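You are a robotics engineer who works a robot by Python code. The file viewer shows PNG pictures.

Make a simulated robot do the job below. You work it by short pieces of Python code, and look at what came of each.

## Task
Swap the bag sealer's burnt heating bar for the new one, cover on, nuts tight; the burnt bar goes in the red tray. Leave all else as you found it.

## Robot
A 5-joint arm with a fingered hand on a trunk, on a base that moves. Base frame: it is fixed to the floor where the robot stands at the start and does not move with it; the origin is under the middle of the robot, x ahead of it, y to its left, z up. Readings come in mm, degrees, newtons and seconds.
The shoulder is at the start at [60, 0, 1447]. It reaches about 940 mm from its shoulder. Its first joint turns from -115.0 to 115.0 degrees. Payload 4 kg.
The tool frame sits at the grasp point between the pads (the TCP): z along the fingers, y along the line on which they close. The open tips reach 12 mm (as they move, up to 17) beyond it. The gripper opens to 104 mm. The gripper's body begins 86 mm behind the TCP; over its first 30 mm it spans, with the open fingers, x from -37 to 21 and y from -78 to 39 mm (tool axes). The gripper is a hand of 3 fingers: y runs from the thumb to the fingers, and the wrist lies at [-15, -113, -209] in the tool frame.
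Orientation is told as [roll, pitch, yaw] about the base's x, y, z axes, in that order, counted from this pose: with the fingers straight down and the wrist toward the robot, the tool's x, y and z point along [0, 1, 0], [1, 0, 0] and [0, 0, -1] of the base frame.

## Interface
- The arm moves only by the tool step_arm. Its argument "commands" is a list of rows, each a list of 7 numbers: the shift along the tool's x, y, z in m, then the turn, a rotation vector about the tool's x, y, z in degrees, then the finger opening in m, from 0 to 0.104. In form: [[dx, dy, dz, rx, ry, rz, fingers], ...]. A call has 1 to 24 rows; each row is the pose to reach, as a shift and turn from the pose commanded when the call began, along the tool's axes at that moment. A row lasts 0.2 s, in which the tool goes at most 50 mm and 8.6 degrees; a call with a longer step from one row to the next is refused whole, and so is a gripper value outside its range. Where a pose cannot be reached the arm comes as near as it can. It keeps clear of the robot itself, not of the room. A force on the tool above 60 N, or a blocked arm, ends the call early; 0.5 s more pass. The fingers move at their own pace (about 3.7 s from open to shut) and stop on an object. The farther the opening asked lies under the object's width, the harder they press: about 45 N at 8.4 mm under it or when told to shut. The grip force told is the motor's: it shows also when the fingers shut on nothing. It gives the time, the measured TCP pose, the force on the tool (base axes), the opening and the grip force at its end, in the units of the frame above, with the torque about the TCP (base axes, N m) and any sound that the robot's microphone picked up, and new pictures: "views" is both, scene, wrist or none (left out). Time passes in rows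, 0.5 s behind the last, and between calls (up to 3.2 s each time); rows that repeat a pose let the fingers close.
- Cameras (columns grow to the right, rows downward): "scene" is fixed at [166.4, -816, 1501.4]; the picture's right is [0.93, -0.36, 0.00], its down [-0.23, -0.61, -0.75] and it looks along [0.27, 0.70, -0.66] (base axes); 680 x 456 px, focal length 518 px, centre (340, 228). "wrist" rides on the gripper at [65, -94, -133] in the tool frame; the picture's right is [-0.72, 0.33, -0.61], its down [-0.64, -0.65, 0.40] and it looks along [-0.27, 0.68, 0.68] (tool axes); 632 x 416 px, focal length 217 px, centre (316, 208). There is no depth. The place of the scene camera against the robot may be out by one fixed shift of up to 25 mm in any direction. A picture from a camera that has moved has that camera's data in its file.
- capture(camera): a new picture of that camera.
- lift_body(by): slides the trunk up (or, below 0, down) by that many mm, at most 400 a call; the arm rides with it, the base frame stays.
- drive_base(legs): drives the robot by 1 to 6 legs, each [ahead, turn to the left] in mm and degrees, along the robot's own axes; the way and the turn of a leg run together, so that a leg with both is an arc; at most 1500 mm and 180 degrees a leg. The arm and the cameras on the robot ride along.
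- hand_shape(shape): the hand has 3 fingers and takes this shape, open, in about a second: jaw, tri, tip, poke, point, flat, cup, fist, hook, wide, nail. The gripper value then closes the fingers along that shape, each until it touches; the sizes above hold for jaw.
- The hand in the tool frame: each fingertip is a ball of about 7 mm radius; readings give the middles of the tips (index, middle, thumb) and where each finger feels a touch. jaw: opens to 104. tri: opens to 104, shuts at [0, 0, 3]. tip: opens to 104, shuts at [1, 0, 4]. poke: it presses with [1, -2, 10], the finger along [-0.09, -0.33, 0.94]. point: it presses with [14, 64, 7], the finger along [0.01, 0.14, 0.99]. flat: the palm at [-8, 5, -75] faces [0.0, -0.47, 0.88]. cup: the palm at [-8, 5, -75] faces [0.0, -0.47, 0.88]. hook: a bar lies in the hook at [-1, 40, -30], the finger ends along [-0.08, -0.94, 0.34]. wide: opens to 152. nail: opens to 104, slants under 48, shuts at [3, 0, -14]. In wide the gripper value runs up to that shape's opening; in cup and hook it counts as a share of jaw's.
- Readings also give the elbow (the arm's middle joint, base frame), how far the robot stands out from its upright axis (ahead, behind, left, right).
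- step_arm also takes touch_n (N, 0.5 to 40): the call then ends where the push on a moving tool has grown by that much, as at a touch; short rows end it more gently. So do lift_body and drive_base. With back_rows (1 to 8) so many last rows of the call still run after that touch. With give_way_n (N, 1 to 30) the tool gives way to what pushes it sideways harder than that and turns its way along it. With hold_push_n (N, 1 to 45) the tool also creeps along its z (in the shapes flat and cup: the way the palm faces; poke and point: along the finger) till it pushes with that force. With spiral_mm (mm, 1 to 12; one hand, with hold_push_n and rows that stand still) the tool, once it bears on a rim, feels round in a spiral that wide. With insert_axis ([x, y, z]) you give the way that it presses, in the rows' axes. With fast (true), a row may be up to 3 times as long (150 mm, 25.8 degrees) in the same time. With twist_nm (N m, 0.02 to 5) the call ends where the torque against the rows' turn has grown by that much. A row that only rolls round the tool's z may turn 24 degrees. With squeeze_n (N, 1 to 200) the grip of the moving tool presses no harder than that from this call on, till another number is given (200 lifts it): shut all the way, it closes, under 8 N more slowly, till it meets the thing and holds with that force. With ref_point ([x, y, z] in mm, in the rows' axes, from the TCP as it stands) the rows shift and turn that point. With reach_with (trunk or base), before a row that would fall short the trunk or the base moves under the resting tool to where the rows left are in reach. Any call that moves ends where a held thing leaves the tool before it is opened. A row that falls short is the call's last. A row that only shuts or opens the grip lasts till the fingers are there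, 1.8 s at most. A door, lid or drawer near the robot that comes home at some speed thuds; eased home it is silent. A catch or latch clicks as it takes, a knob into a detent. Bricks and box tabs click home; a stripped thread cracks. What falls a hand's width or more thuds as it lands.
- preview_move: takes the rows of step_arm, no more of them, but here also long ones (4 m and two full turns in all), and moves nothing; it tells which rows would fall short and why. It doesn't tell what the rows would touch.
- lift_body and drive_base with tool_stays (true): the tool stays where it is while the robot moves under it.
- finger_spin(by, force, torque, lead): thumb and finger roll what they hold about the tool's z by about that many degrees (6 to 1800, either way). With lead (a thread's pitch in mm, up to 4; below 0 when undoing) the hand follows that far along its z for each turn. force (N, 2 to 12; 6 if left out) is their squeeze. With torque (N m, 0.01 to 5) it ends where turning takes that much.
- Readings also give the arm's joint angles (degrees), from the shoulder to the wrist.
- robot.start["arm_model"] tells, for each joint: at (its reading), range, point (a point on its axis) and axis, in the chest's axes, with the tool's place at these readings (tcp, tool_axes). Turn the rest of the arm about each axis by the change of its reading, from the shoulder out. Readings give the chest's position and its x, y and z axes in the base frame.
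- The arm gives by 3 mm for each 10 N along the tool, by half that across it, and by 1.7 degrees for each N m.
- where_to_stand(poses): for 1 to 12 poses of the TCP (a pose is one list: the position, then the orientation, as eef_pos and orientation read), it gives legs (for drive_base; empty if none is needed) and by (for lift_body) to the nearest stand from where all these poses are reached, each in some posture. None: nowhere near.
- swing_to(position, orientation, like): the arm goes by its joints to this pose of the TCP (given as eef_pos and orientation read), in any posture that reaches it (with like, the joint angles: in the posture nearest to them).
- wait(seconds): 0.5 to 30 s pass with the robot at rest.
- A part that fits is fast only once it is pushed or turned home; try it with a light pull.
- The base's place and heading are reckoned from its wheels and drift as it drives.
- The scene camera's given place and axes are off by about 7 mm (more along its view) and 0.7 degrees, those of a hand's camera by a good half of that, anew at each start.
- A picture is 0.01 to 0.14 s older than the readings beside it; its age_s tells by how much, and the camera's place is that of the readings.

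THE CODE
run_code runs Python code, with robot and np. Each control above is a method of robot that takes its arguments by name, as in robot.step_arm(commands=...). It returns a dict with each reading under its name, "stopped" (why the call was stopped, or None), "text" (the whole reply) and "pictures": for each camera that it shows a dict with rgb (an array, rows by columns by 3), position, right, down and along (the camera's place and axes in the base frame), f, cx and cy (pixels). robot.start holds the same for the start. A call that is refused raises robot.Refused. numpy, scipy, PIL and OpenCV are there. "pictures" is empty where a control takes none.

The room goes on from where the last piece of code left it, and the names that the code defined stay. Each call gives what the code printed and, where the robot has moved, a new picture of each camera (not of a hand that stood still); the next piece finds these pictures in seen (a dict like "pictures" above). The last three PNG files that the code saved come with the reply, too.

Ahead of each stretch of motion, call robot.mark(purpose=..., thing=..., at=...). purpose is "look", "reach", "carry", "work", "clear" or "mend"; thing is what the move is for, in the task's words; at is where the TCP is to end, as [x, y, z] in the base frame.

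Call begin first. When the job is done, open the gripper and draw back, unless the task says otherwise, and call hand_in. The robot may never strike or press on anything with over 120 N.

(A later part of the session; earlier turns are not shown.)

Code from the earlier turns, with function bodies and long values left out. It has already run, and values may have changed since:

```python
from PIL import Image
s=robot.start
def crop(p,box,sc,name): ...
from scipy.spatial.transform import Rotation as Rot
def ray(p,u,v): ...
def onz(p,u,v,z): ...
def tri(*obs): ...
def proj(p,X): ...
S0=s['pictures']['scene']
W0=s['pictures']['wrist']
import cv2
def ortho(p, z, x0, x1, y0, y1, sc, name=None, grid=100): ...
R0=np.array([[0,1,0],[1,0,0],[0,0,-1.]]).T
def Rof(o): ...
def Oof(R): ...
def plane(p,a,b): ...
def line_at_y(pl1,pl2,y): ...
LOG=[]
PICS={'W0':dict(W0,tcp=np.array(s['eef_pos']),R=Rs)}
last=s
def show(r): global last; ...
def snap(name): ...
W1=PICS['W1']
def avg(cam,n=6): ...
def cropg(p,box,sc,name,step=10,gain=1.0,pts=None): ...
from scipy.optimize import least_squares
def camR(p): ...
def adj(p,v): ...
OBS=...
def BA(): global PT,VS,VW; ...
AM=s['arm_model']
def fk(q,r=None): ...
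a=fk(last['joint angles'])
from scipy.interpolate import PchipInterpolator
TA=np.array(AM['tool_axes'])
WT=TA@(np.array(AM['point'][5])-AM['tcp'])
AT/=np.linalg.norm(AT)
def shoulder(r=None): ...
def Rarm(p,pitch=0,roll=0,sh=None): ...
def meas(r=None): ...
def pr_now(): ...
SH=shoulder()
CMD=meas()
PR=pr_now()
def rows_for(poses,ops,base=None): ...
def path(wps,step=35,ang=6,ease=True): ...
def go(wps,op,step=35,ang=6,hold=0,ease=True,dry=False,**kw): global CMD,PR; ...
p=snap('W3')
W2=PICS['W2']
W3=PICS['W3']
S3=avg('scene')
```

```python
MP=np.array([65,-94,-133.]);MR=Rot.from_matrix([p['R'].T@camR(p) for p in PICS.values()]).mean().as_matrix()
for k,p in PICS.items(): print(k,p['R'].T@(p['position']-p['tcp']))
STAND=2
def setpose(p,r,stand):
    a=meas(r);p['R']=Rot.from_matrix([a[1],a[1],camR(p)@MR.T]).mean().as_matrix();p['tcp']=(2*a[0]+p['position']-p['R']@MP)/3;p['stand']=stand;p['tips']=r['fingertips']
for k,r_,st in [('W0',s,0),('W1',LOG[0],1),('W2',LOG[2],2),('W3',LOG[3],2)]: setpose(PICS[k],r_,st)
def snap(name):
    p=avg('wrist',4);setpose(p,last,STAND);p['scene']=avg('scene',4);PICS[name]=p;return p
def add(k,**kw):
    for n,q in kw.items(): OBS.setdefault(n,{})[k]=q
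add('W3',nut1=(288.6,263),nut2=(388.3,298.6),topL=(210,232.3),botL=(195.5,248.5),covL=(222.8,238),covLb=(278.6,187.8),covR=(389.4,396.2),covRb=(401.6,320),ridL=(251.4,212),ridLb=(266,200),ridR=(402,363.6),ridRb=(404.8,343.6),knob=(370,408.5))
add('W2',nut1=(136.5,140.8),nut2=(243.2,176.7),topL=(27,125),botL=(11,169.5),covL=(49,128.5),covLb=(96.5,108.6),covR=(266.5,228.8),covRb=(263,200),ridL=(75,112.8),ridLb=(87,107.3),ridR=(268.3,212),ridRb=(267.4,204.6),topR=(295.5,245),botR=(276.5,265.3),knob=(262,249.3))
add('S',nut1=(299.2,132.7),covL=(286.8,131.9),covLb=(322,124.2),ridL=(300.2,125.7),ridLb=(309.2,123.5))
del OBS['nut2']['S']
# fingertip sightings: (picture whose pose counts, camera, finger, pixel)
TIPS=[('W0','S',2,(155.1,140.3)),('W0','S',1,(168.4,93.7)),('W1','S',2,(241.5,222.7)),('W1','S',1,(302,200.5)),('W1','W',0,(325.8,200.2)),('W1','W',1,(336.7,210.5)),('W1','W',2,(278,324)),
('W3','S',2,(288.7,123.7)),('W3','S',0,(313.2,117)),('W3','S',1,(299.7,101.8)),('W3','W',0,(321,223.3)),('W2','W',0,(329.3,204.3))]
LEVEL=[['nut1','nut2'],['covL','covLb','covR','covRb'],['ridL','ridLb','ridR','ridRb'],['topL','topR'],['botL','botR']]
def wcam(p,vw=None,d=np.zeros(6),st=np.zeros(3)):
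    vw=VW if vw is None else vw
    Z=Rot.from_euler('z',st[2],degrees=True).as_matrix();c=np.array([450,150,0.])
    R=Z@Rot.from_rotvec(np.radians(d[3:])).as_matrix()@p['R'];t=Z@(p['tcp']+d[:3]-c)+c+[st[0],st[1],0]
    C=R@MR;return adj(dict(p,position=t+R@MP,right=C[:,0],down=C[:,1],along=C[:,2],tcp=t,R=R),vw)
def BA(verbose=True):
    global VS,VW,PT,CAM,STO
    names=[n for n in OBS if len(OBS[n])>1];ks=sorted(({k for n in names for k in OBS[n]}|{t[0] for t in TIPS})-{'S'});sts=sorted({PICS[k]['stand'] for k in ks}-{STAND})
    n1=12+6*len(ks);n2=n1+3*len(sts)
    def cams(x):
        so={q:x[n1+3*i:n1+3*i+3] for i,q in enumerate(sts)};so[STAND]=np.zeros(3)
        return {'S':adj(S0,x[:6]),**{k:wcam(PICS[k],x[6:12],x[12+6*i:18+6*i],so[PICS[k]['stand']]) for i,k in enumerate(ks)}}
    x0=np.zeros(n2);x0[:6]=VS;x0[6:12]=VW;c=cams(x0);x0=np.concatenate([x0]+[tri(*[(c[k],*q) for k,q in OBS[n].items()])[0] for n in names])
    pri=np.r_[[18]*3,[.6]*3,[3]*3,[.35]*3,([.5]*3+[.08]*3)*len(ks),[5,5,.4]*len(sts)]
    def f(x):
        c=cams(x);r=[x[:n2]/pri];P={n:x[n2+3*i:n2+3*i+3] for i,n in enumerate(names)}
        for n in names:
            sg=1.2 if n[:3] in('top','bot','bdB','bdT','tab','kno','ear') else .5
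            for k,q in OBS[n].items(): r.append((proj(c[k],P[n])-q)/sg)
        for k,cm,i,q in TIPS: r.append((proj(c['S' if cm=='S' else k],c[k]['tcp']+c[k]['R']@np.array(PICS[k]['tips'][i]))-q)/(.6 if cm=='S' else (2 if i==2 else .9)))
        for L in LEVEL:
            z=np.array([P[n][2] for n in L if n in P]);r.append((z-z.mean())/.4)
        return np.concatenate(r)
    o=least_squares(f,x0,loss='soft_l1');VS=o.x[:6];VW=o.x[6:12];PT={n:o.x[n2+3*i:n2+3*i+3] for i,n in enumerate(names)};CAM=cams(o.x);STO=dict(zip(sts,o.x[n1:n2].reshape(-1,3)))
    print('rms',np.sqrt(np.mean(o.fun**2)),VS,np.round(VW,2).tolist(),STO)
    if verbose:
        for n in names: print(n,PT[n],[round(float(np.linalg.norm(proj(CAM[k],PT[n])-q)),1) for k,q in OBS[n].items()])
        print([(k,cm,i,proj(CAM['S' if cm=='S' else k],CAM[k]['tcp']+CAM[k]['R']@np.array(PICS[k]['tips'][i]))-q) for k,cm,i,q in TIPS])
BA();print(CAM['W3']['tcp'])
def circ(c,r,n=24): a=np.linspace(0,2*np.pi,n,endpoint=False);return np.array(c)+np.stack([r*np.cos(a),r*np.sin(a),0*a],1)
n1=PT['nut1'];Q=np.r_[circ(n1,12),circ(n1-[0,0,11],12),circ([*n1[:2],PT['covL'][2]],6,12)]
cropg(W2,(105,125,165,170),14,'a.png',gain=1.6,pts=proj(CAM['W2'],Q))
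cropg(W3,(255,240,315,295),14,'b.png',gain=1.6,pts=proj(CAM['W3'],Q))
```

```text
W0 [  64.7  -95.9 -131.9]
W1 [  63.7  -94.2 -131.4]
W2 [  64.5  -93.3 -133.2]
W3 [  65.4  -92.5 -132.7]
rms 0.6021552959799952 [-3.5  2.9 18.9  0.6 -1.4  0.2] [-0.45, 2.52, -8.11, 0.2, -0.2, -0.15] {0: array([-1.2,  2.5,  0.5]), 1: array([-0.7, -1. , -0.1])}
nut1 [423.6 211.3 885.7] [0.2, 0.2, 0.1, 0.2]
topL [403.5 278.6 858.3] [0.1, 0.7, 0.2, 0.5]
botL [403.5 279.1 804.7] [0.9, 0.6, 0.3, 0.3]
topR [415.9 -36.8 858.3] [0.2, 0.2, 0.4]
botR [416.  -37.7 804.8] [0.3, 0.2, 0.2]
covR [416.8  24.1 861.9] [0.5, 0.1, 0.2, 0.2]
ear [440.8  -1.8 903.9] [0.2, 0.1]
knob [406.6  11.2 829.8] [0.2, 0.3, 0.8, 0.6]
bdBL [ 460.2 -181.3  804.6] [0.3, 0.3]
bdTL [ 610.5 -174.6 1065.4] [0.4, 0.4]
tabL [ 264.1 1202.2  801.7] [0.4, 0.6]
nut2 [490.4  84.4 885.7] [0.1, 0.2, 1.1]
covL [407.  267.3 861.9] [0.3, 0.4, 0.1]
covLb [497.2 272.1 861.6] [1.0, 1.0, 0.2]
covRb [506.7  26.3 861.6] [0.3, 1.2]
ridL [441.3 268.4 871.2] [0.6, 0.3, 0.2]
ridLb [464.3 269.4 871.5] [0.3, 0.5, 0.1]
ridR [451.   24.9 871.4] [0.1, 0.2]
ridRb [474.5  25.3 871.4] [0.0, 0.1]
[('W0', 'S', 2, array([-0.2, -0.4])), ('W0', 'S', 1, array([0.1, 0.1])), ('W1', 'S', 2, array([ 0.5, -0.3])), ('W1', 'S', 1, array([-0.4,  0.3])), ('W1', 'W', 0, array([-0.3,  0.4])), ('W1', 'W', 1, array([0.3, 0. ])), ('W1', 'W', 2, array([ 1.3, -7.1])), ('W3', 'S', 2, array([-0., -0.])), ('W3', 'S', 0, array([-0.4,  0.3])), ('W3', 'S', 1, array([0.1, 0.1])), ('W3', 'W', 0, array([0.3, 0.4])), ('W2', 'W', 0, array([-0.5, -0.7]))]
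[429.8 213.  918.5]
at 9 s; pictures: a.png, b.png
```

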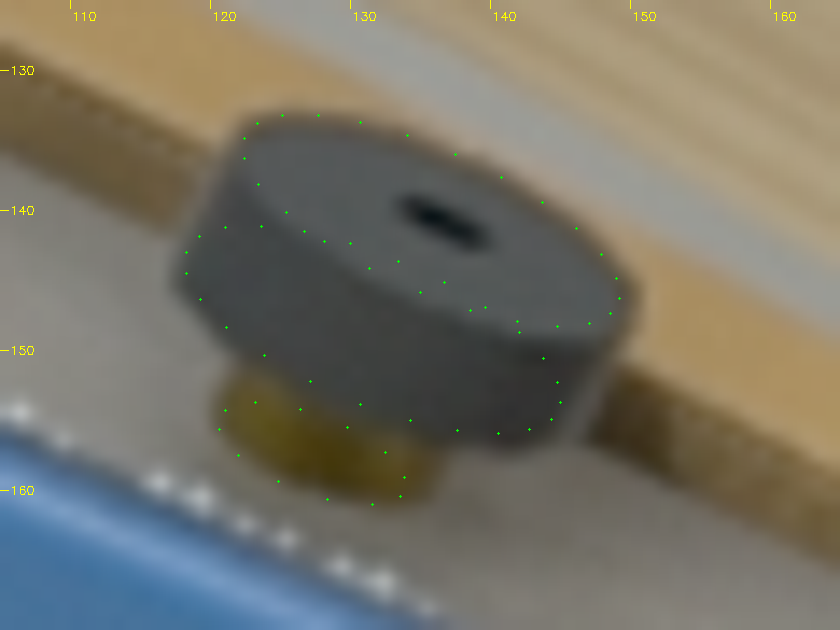

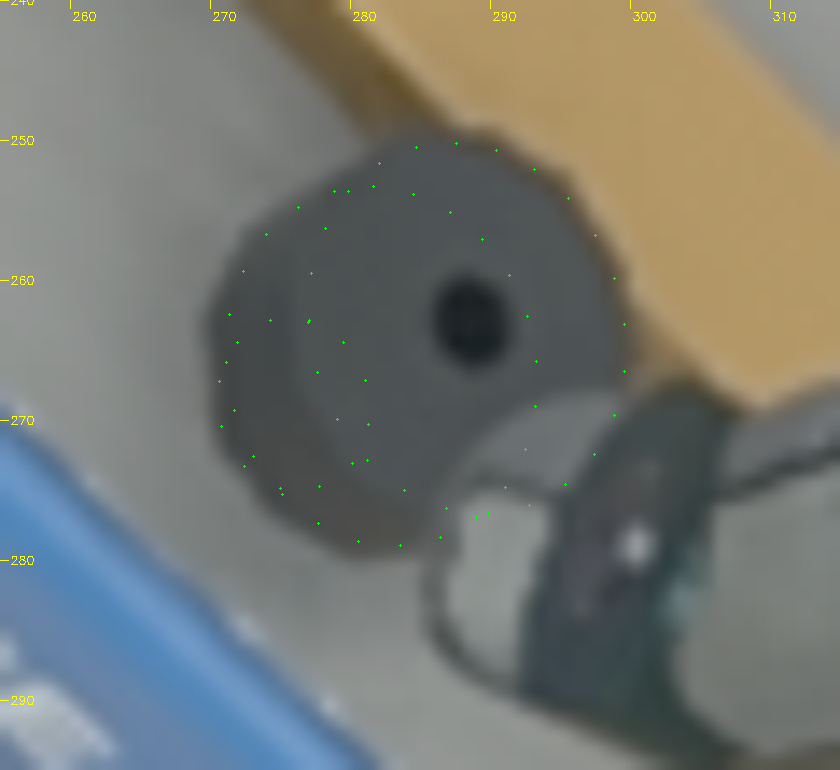

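```python
from scipy.ndimage import map_coordinates,gaussian_filter1d
def edge(p,a,b,n=25,w=4,ch=None):
    g=p['rgb'].astype(float);a=np.array(a,float);b=np.array(b,float);d=(b-a)/np.linalg.norm(b-a);nn=np.array([-d[1],d[0]]);out=[];off=[]
    for t in np.linspace(0,1,n):
        c=a+t*(b-a);ss=np.arange(-w,w+.01,.1)
        pr=np.mean([[map_coordinates(g[...,k],[(c+e*d)[1]+ss*nn[1]-.5,(c+e*d)[0]+ss*nn[0]-.5],order=1,mode='nearest') for k in range(3)] for e in(-2,-1,0,1,2)],0)
        gr=np.linalg.norm(gaussian_filter1d(pr,7,axis=1,order=1),axis=0);i=gr.argmax();out.append(c+ss[i]*nn);off.append(ss[i])
    return np.array(out),np.array(off)
print(edge(W3,(3,262),(208,412))[1])
print(edge(W2,(30,3),(226,138),w=5)[1])
print(edge(W2,(20,173),(270,262))[1])
print(edge(W0,(22,78),(190,170))[1])
print(edge(S0,(475,129),(670,292))[1])
print(edge(S0,(383,270),(495,453))[1])
print(edge(S0,(184,35),(205,80))[1])
print(edge(W1,(262,237),(327,110))[1])
```

```text
[3.2 3.1 3.1 3.1 3.1 3.1 3.1 3.1 3.1 3.1 3.1 3.1 3.1 3.  3.1 3.1 3.1 3.1 2.9 2.6 2.2 2.4 2.4 2.3 2. ]
[ 3.8  3.7  2.9  2.5  2.5  2.4  2.3  2.1  1.9  1.8  1.5 -3.4  0.9  0.6 -0.   0.3 -0.  -0.6 -0.5 -0.6 -1.  -1.2 -1.1 -1.4 -1.5]
[-0.2 -0.1  0.   0.   0.1  0.2  0.   0.   0.2  0.2  0.3  0.2  0.3  0.3  0.3  0.5  0.5  0.5  0.5  0.8  0.7  0.7  0.9  1.   0.8]
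[ 3.1  2.9  2.8  2.7  2.4  2.1  1.9  1.6  1.3  1.1  0.9  0.7  0.3  0.2 -0.1 -0.4 -0.6 -0.9 -1.1 -1.2 -1.5 -1.7 -2.  -2.3 -2.7]
[ 0.1 -0.1 -0.3 -0.5 -0.7 -1.  -1.2 -1.5 -1.8 -2.1 -2.4 -2.6 -2.6 -2.7 -2.9 -3.  -3.1 -3.2 -3.2 -3.3 -3.3 -3.4 -2.2 -2.6 -2.8]
[ 0.8  0.4  0.  -0.5 -0.9 -1.3 -1.8 -2.2 -2.6 -3.  -3.1 -3.3 -3.4 -2.6 -3.  -3.1  3.2 -2.8  2.9  2.9  2.9  3.   3.   3.   3.1]
[ 1.   1.   0.7  0.4  0.3  0.3  0.2  0.2  0.1  0.   0.  -0.1 -0.3 -0.5 -0.7 -0.8 -0.9 -0.9 -1.  -1.  -1.  -1.  -0.9 -0.3 -0.1]
[-0.4 -0.3 -0.3 -0.3 -0.4 -0.6 -0.9 -1.  -0.9 -0.9 -0.8 -0.9 -0.6 -0.5 -0.5 -0.3 -0.2  0.   0.2  0.1 -0.2 -0.3 -0.4 -0.4 -0.3]
at 9 s; pictures: none, as the robot has not moved
```

```python
def proj(p,X):
    d=np.array(X,float)-p['position']; z=d@p['along'];x=(d@p['right'])/z;y=(d@p['down'])/z
    m=1+p.get('k1',0)*np.minimum(x*x+y*y,p.get('r2m',3.5))
    return np.stack([p['cx']+p['f']*x*m,p['cy']+p['f']*y*m],-1)
def und(p,u,v):
    xd=(np.array(u)-p['cx'])/p['f'];yd=(np.array(v)-p['cy'])/p['f'];x,y=xd,yd
    for i in range(12): m=1+p.get('k1',0)*(x*x+y*y);x,y=xd/m,yd/m
    return x,y
def ray(p,u,v):
    x,y=und(p,u,v);d=p['along']+x*p['right']+y*p['down'];return np.array(p['position'],float),d/np.linalg.norm(d)
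def kfit(p,Ls):
    def f(k):
        r=[]
        for L in Ls:
            X=np.stack(und(dict(p,k1=k[0]),L[:,0],L[:,1]),1);X-=X.mean(0);v=np.linalg.svd(X)[2][1];v=v*np.sign(v[1]);r.append(X@v*np.linalg.norm(L[0]-L[-1])/np.linalg.norm(X[0]-X[-1]))
        return np.concatenate(r)
    o=least_squares(f,[-.01],loss='cauchy',f_scale=.2);return o.x[0],np.median(abs(o.fun)),np.median(abs(f([0])))
Ls=[edge(S3,(475,129),(655,275),w=3)[0],edge(S3,(383,270),(500,450),w=3)[0],edge(S3,(190,48),(392,450),w=3)[0],edge(S3,(18,165),(88,380),w=3)[0]]
print([kfit(S0,[L]) for L in Ls[:3]])
Lw=[edge(W3,(2,264.5),(205,413),w=2)[0],edge(W0,(21,81),(191,168),w=2)[0],edge(W2,(20,173),(270,262.5),w=2)[0],edge(W2,(28,6),(227,137),w=2)[0]]
print([kfit(W0,[L]) for L in Lw])
```

```text
[(np.float64(-0.008461629792784985), np.float64(0.03622628363539187), np.float64(0.031076239624845597)), (np.float64(-0.6402161719470885), np.float64(0.04061539203965185), np.float64(0.7142914181165753)), (np.float64(0.11515874700635881), np.float64(0.7655576895264596), np.float64(0.9874294659066872))]
[(np.float64(-0.007612967717654596), np.float64(0.12238660392889945), np.float64(0.2078432073293197)), (np.float64(0.019290696171242423), np.float64(0.037851387051828125), np.float64(0.04923072002830544)), (np.float64(0.004058041642970887), np.float64(0.05459373917979635), np.float64(0.05569225839507853)), (np.float64(-0.044156270810847144), np.float64(0.1427669256228375), np.float64(0.12923026310862948))]
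at 9 s; pictures: none, as the robot has not moved
```

```python
robot.mark(purpose='reach',thing='first cover nut',at=[424,212,884])
CMD=(CAM['W3']['tcp'],CMD[1])
r=go([[424,211.7,900],[423.8,211.5,884]],40,step=15,touch_n=4)
p=snap('W4')
cropg(p,(260,200,360,310),9,'a.png',gain=1.6,pts=proj(wcam(p),np.r_[circ(PT['nut1'],13),[PT['nut1']]]))
cropg(p['scene'],(265,85,345,165),12,'b.png',gain=1.3)
```

```text
{'stopped': None, 'time': 10.8, 'eef_pos': [424.9, 212.5, 885.1], 'orientation': [0.2, -0.1, 10.2], 'contact_force': [-0.2, -0.4, 0.0], 'torque': [0.0, -0.04, 0.0], 'opening': 37.4, 'grasp_force': 0.0, 'fingertips': [[0.4, 26.4, 3.4], [-9.1, -4.4, -46.5], [0.0, -28.1, 3.0]], 'joint angles': [-98.3, 83.1, 0.0, 105.8, 0.0, -46.0, 0.2], 'robot x, y, heading': [-4.9, 178.8, -88.0], 'chest position': [-5.5, 179.9, 1447.0]}
    {'touch': [[3.3, 29.6, 12.5], None, None], "joints allow a turn about the tool's z of": [0.0, 0.0]}
   rows 4 meas [424.4 213.1 885.4] aim [423.8 211.5 884. ] [ 0.   0.  10.1]
at 11 s; pictures: scene, wrist, a.png, b.png
```

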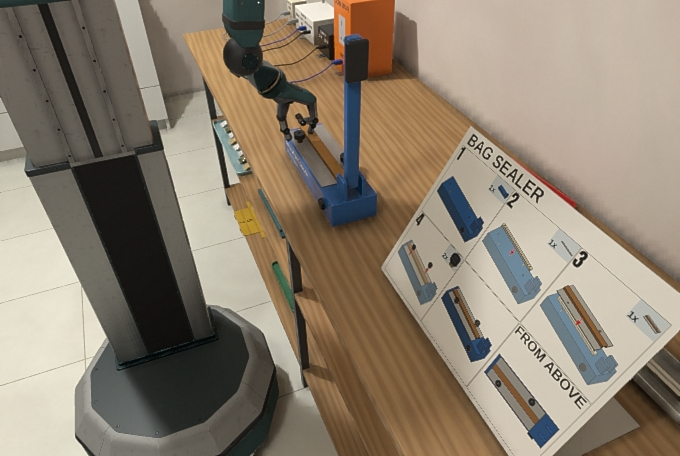

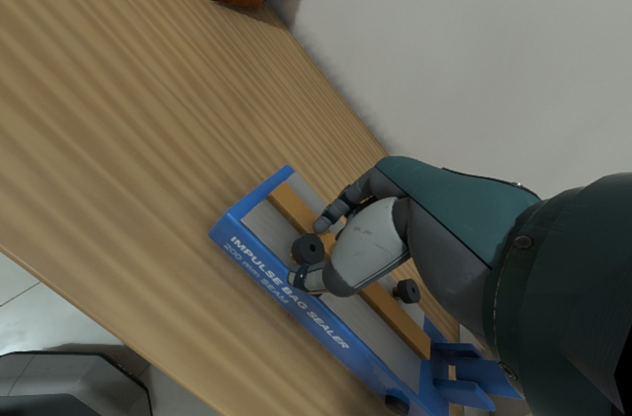

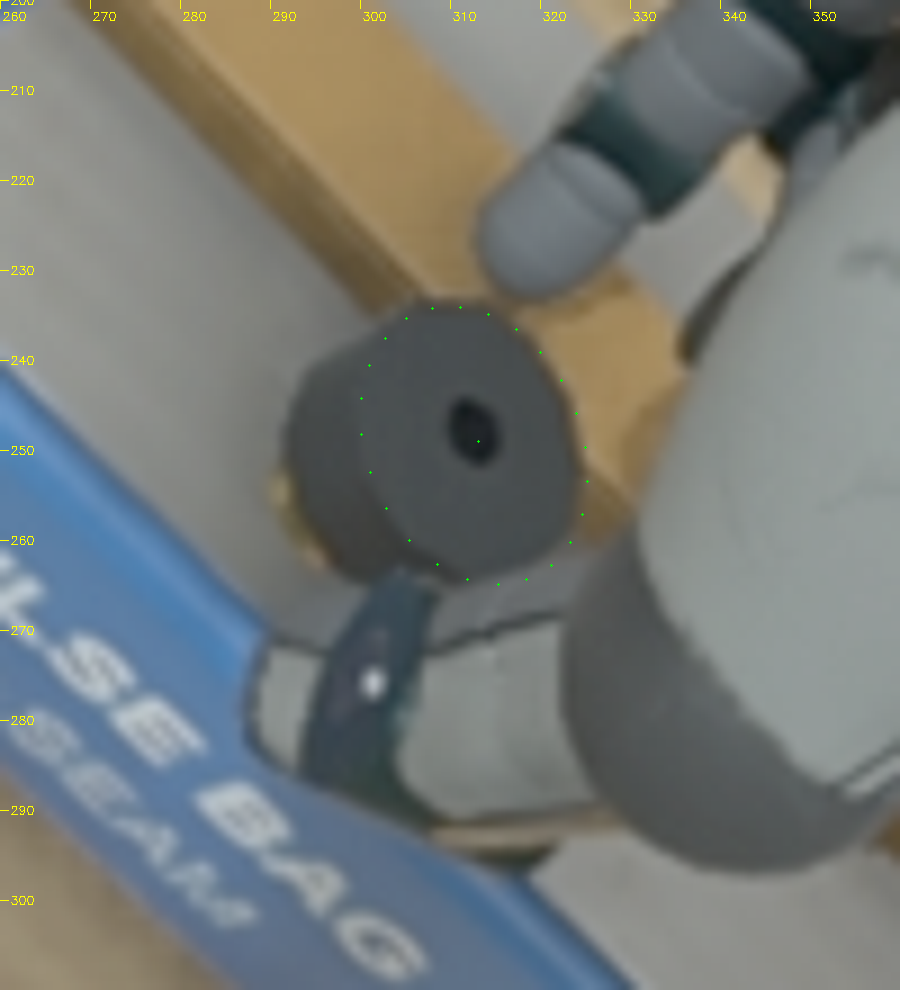

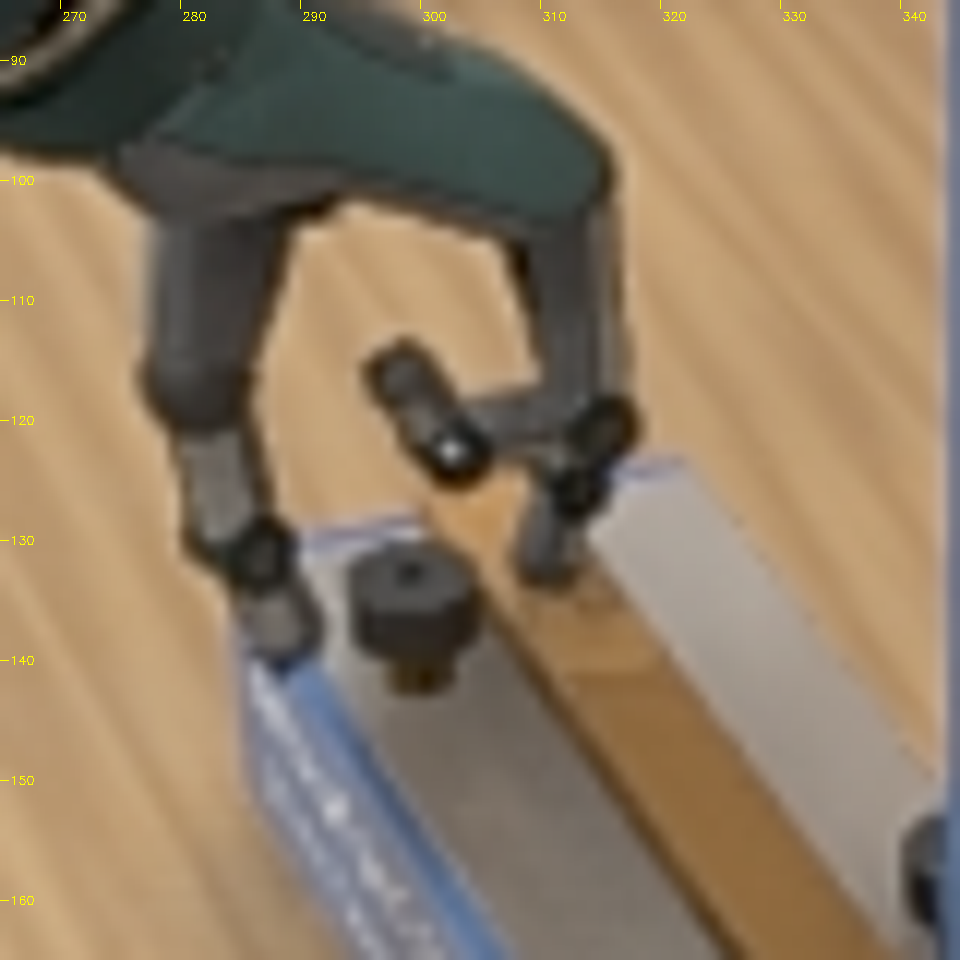

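```python
W4=PICS['W4'];c=wcam(W4);n=onz(c,312.7,247.8,887.2);print(n,c['tcp'],n-c['tcp'])
d=n-c['tcp']
robot.mark(purpose='work',thing='first cover nut',at=[424,212,892])
r=go([CMD[0]+[d[0],d[1],1.5]],31)
r=show(robot.finger_spin(by=-1800,lead=-1.0,force=8));print(r['text'])
p=snap('W5')
cropg(p,(260,200,360,310),9,'a.png',gain=1.6)
cropg(p['scene'],(265,85,345,165),12,'b.png',gain=1.3)
```

```text
[422.9 212.7 887.2] [424.5 212.8 885.4] [-1.6 -0.1  1.8]
{'stopped': None, 'time': 11.4, 'eef_pos': [422.2, 213.2, 886.8], 'orientation': [0.1, -0.1, 10.2], 'contact_force': [-0.1, 1.1, -2.3], 'torque': [0.0, -0.01, 0.02], 'opening': 30.2, 'grasp_force': 0.1, 'fingertips': [[0.1, 17.3, 1.6], [-8.7, -4.5, -49.7], [0.2, -18.4, 2.6]], 'joint angles': [-98.3, 82.9, 0.0, 106.3, 0.0, -46.3, 0.2], 'robot x, y, heading': [-4.9, 178.8, -88.0], 'chest position': [-5.1, 180.1, 1446.9]}
    {'touch': [[-0.5, 13.1, 1.2], None, [1.3, -13.1, 1.7]], "joints allow a turn about the tool's z of": [0.0, 0.0]}
   rows 1 meas [422.2 213.4 886.8] aim [422.2 211.4 885.5] [ 0.   0.  10.1]
{'stopped': 'the wrist has no room to roll', 'time': 13.2, 'eef_pos': [422.0, 212.7, 888.3], 'orientation': [0.1, -0.1, 10.2], 'contact_force': [0.9, -0.5, 0.1], 'torque': [0.01, -0.03, 0.06], 'opening': 23.2, 'grasp_force': 8.4, 'fingertips': [[-0.1, 17.6, 4.9], [-8.0, -3.4, -56.6], [0.2, -18.4, 2.6]], 'joint angles': [-98.3, 82.8, 0.0, 106.4, 0.0, -46.4, 0.2], 'robot x, y, heading': [-4.9, 178.8, -88.0], 'chest position': [-5.4, 179.9, 1446.9]}
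    {'mean force': [0.36, -0.02, 0.02], 'touch': [[-0.4, 12.7, 3.7], None, [1.5, -13.1, 2.0]], 'fingers rolled': 0.0, 'strokes': 0}
time: 13.2
eef_pos: [422.0, 212.7, 888.3]
orientation: [0.1, -0.1, 10.2]
contact_force: [0.9, -0.5, 0.1]
mean force: [0.36, -0.02, 0.02]
torque: [0.01, -0.03, 0.06]
opening: 23.2
grasp_force: 8.4
shape: tip
fingertips: [[-0.1, 17.6, 4.9], [-8.0, -3.4, -56.6], [0.2, -18.4, 2.6]]
touch: [[-0.4, 12.7, 3.7], -, [1.5, -13.1, 2.0]]
joint angles: [-98.3, 82.8, 0.0, 106.4, 0.0, -46.4, 0.2]
elbow: [329.8, 179.4, 1451.2]
trunk travel left (down, up): [-960.0, 30.0]
robot x, y, heading: [-4.9, 178.8, -88.0]
stands out: [286.0, 286.0, 473.0, 326.0]
chest position: [-5.4, 179.9, 1446.9]
chest axes: [[0.0364, -0.9993, 0.0], [0.9993, 0.0364, -0.0003], [0.0003, 0.0, 1.0]]
fingers rolled: 0.0
strokes: 0
stopped: the wrist has no room to roll
at 13 s; pictures: scene, wrist, a.png, b.png
```

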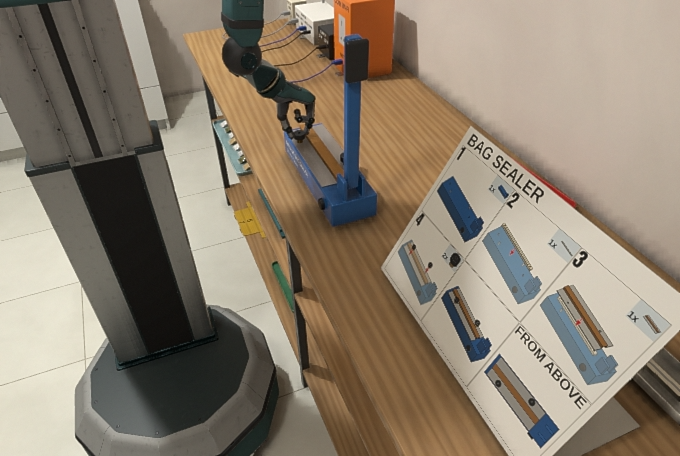

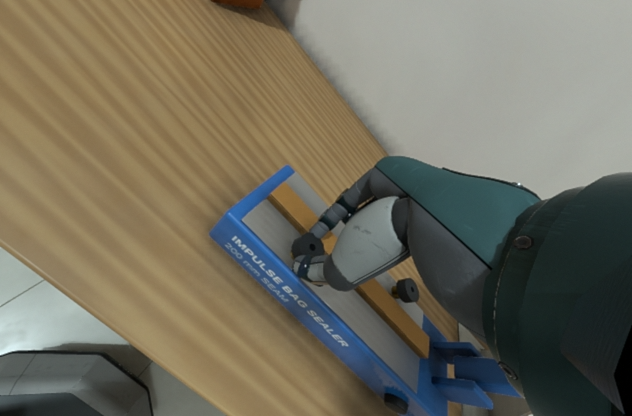

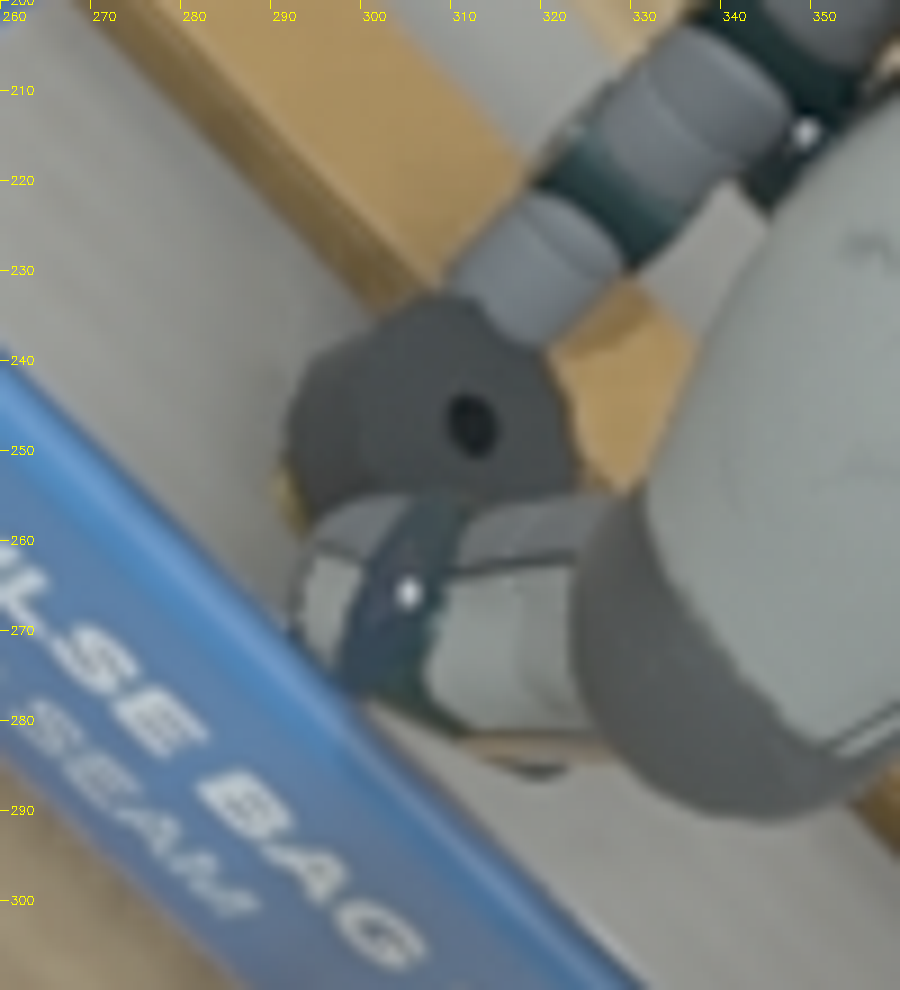

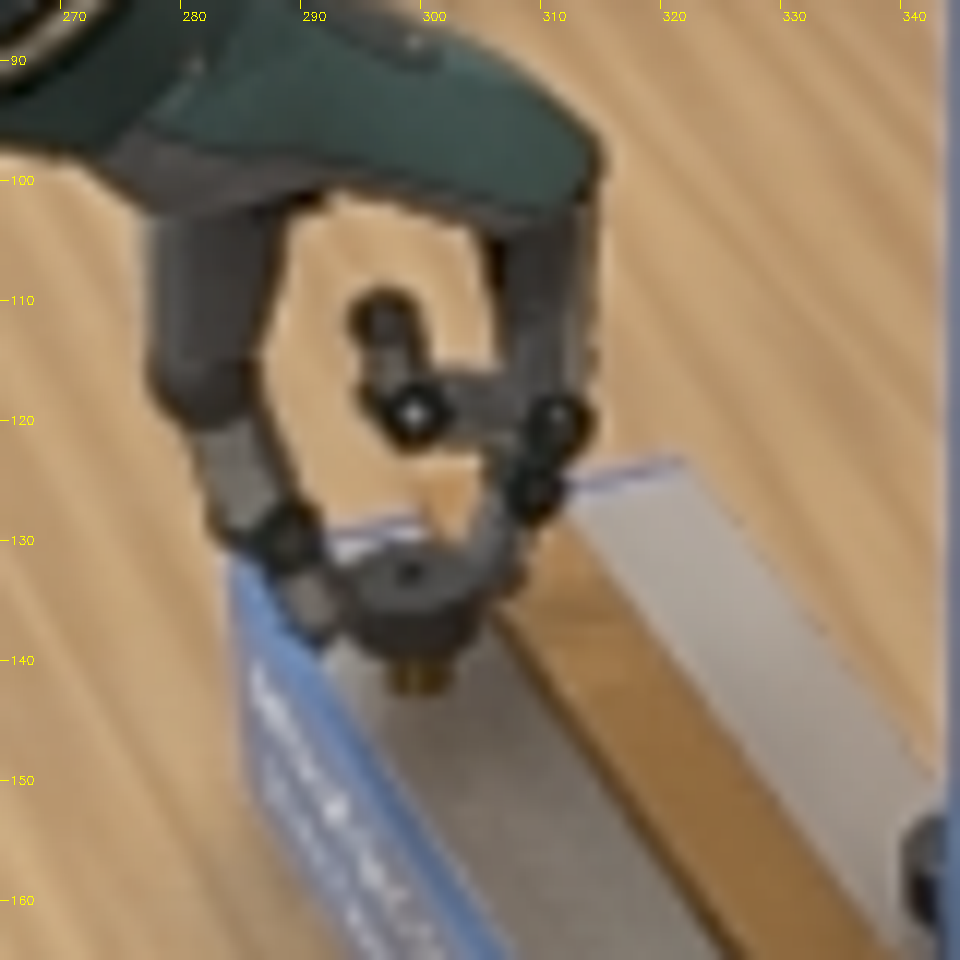

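```python
try:
    r=show(robot.finger_spin(by=-90,force=10));print(r['text'])
    p=snap('W6')
    cropg(p,(260,200,360,310),9,'a.png',gain=1.6)
except robot.Refused as e: print('refused',e)
```

```text
{'stopped': None, 'time': 22.1, 'eef_pos': [422.0, 212.4, 887.1], 'orientation': [0.1, 0.0, 10.2], 'contact_force': [-0.1, 0.9, 0.2], 'torque': [0.01, 0.0, 0.03], 'opening': 32.7, 'grasp_force': 0.1, 'fingertips': [[-0.2, 21.7, 4.0], [-7.8, -3.2, -49.1], [0.7, -23.4, 1.9]], 'joint angles': [-98.2, 82.9, 0.0, 106.4, 0.0, -46.3, 0.1], 'robot x, y, heading': [-4.9, 178.8, -88.0], 'chest position': [-5.4, 179.9, 1446.9]}
    {'fingers rolled': -92.0, 'strokes': 4}
time: 22.1
eef_pos: [422.0, 212.4, 887.1]
orientation: [0.1, 0.0, 10.2]
contact_force: [-0.1, 0.9, 0.2]
torque: [0.01, 0.0, 0.03]
opening: 32.7
grasp_force: 0.1
shape: tip
fingertips: [[-0.2, 21.7, 4.0], [-7.8, -3.2, -49.1], [0.7, -23.4, 1.9]]
joint angles: [-98.2, 82.9, 0.0, 106.4, 0.0, -46.3, 0.1]
elbow: [329.8, 179.4, 1451.2]
trunk travel left (down, up): [-960.0, 30.0]
robot x, y, heading: [-4.9, 178.8, -88.0]
stands out: [286.0, 286.0, 475.0, 326.0]
chest position: [-5.4, 179.9, 1446.9]
chest axes: [[0.0363, -0.9993, 0.0], [0.9993, 0.0363, -0.0003], [0.0003, 0.0, 1.0]]
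fingers rolled: -92.0
strokes: 4
at 22 s; pictures: scene, wrist, a.png
```

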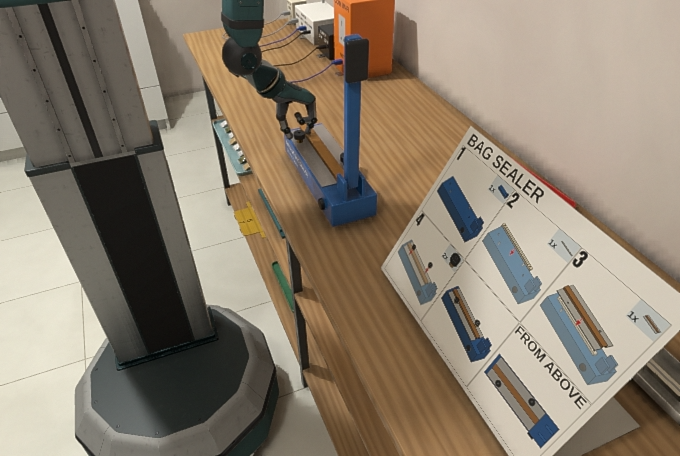

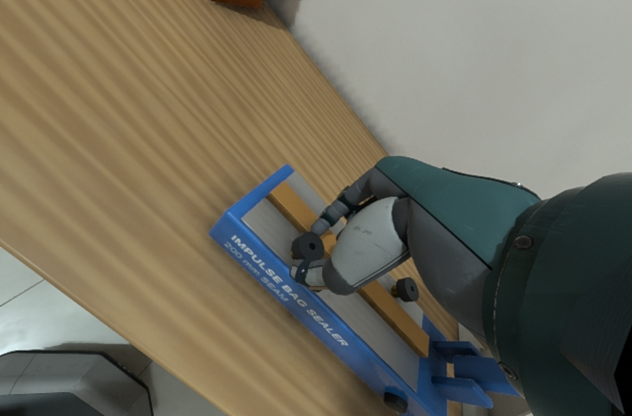

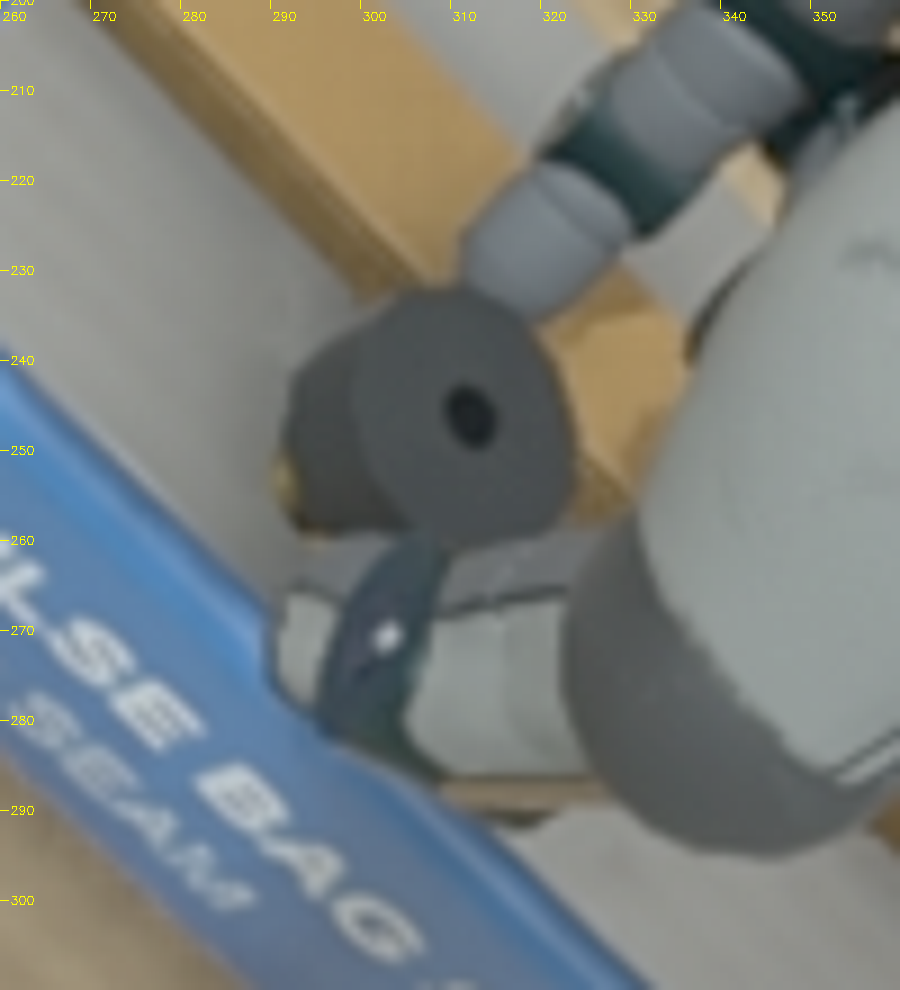

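```python
def tile(ps,box,sc,name,lo=0,hi=255):
    ims=[]
    for p in ps:
        a=np.clip((p['rgb'].astype(float)-lo)/(hi-lo),0,1)*255
        im=Image.fromarray(a.astype(np.uint8)).crop(box);ims.append(np.array(im.resize((int(im.width*sc),int(im.height*sc)),Image.BICUBIC)))
    Image.fromarray(np.hstack(ims)).save(name)
tile([PICS[k] for k in('W4','W5','W6')],(285,226,331,270),11,'a.png',25,110)
tile([PICS[k]['scene'] for k in('W4','W5','W6')],(285,122,315,150),16,'b.png',10,150)
```

```text
at 22 s; pictures: a.png, b.png
```

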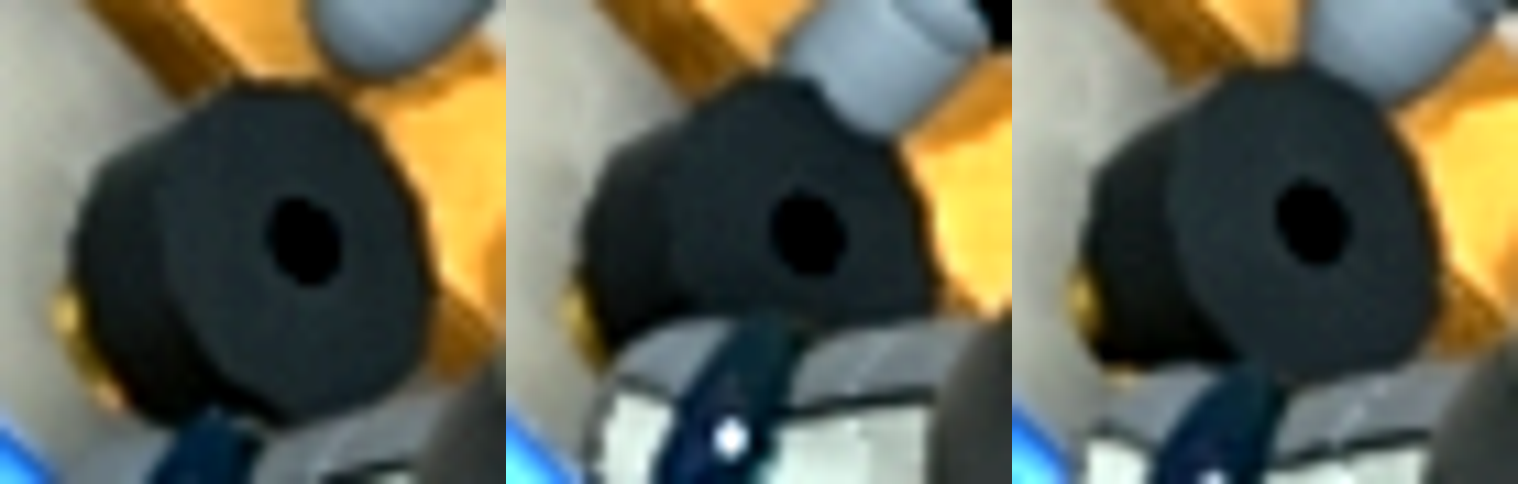

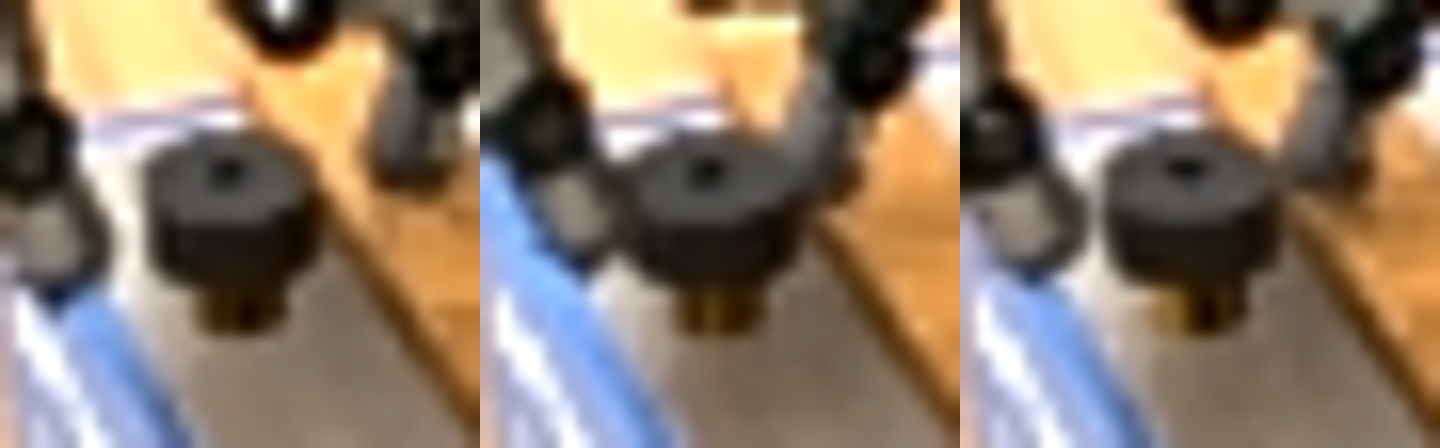

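```python
r=show(robot.finger_spin(by=-720,lead=-1.0,force=6))
if r.get('strokes',0)==0:
    r=show(robot.finger_spin(by=-270,force=6))
p=snap('W7')
tile([PICS[k] for k in('W4','W6','W7')],(280,220,340,275),8,'a.png',15,150)
tile([PICS[k]['scene'] for k in('W4','W6','W7')],(285,118,315,150),16,'b.png',10,190)
```

```text
{'stopped': 'the wrist has no room to roll', 'time': 23.9, 'eef_pos': [422.2, 212.7, 887.1], 'orientation': [0.1, 0.0, 10.2], 'contact_force': [0.9, 0.5, -0.5], 'torque': [0.02, 0.01, 0.01], 'opening': 19.7, 'grasp_force': 6.2, 'fingertips': [[0.6, 18.1, 3.8], [-8.8, -2.3, -55.7], [-0.7, -18.0, 3.0]], 'joint angles': [-98.3, 82.9, 0.0, 106.4, 0.0, -46.4, 0.1], 'robot x, y, heading': [-4.9, 178.8, -88.0], 'chest position': [-5.3, 179.9, 1446.9]}
    {'mean force': [0.32, 0.09, -0.07], 'touch': [[-0.3, 13.3, 3.4], None, [0.7, -11.9, 2.9]], 'fingers rolled': 0.0, 'strokes': 0}
{'stopped': None, 'time': 44.4, 'eef_pos': [422.3, 212.3, 887.1], 'orientation': [0.1, 0.0, 10.2], 'contact_force': [-0.3, 0.8, 0.8], 'torque': [-0.03, 0.0, 0.02], 'opening': 29.7, 'grasp_force': 0.2, 'fingertips': [[0.0, 21.1, 3.6], [-9.4, -3.3, -49.2], [-0.8, -21.8, 2.7]], 'joint angles': [-98.2, 82.9, 0.0, 106.4, 0.0, -46.3, 0.1], 'robot x, y, heading': [-4.9, 178.8, -88.0], 'chest position': [-5.4, 179.9, 1446.9]}
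    {'fingers rolled': -269.0, 'strokes': 10}
at 44 s; pictures: scene, wrist, a.png, b.png
```

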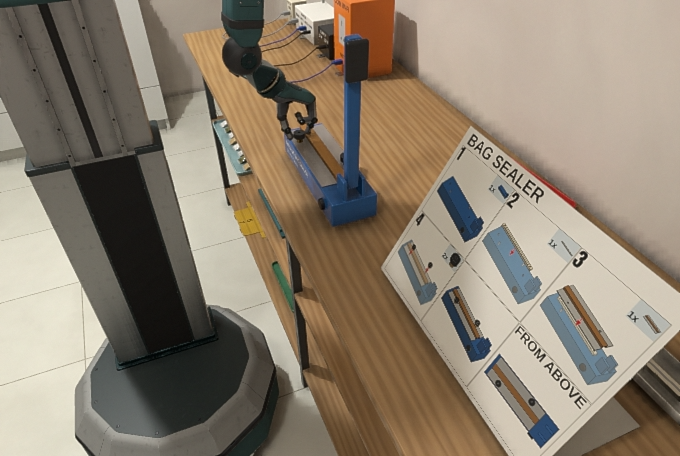

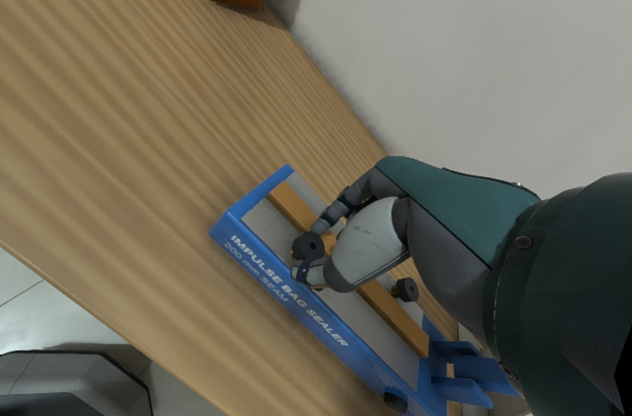

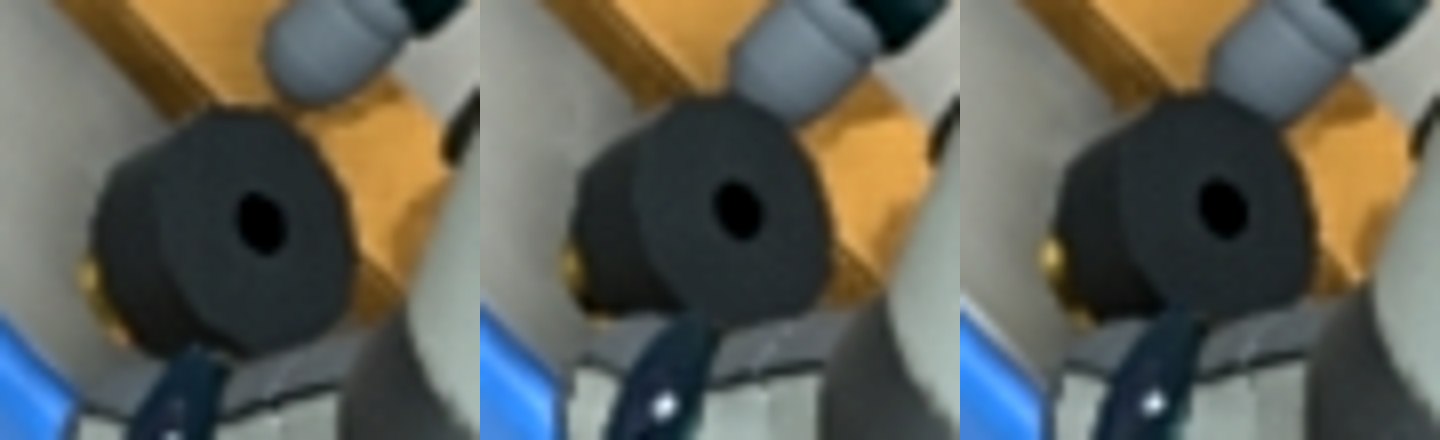

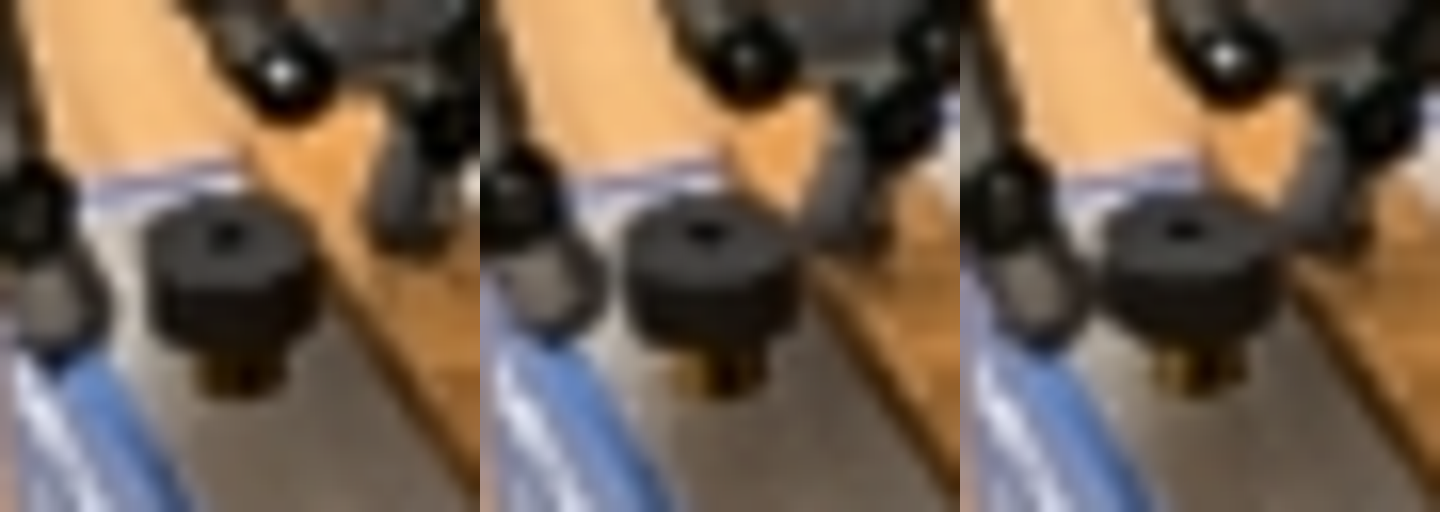

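```python
def hole(p,guess,rad=5.5):
    g=p['rgb'].astype(float).mean(2);c=np.array(guess,float)
    V,U=np.mgrid[0:g.shape[0],0:g.shape[1]]+.5
    for i in range(5):
        d=np.hypot(U-c[0],V-c[1]);m=d<rad;ring=np.median(g[(d>rad-1)&(d<rad+1)]);w=np.clip(ring-4-g,0,None)*m
        c=np.array([(w*U).sum(),(w*V).sum()])/w.sum()
    return c
def height(p,uv,xy):
    o,d=ray(p,*uv);t=((np.array(xy)-o[:2])@d[:2])/(d[:2]@d[:2]);return o+t*d
def shift(a,b,box):
    A=a['rgb'].astype(np.float32).mean(2);B=b['rgb'].astype(np.float32).mean(2)
    M=np.array([[1,0,box[0]],[0,1,box[1]]],np.float32)
    cc,M=cv2.findTransformECC(A[box[1]:box[3],box[0]:box[2]],B,M,cv2.MOTION_TRANSLATION,(3,100,1e-6),None,1);return M[:,2]-box[:2]
def rep(ks):
    for k in ks:
        p=PICS[k];h=hole(p,(313,246));sh=shift(PICS['W6'],p,(215,180,290,290));print(k,np.round(h,2).tolist(),np.round(sh,2).tolist(),np.round(height(wcam(PICS['W6']),h-sh,(422.2,212.5)),2).tolist())
r=show(robot.finger_spin(by=-330,force=6));p=snap('W8')
rep(['W5','W6','W7','W8'])
tile([PICS[k] for k in('W6','W7','W8')],(280,220,340,275),8,'a.png',15,150)
tile([PICS[k]['scene'] for k in('W6','W7','W8')],(285,118,315,150),16,'b.png',10,190)
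```

```text
{'stopped': None, 'time': 68.9, 'eef_pos': [422.3, 212.2, 887.1], 'orientation': [0.1, 0.0, 10.2], 'contact_force': [0.3, 0.2, -0.1], 'torque': [-0.02, -0.01, -0.03], 'opening': 33.4, 'grasp_force': 0.0, 'fingertips': [[0.3, 23.0, 3.9], [-7.5, -3.5, -50.7], [0.3, -23.8, 2.1]], 'joint angles': [-98.2, 82.9, 0.0, 106.4, 0.0, -46.3, 0.1], 'robot x, y, heading': [-4.9, 178.8, -88.0], 'chest position': [-5.4, 179.9, 1446.9]}
    {'mean force': [0.23, -0.44, 0.03], 'fingers rolled': -328.0, 'strokes': 11}
W5 [312.47, 247.32] [0.47, 0.7] [422.08, 212.2, 886.69]
W6 [312.36, 246.33] [0.0, 0.0] [422.11, 212.28, 887.25]
W7 [312.92, 246.15] [-0.18, 0.09] [422.09, 212.23, 888.22]
W8 [313.59, 245.65] [-0.22, 0.05] [422.12, 212.3, 889.26]
at 69 s; pictures: scene, wrist, a.png, b.png
```

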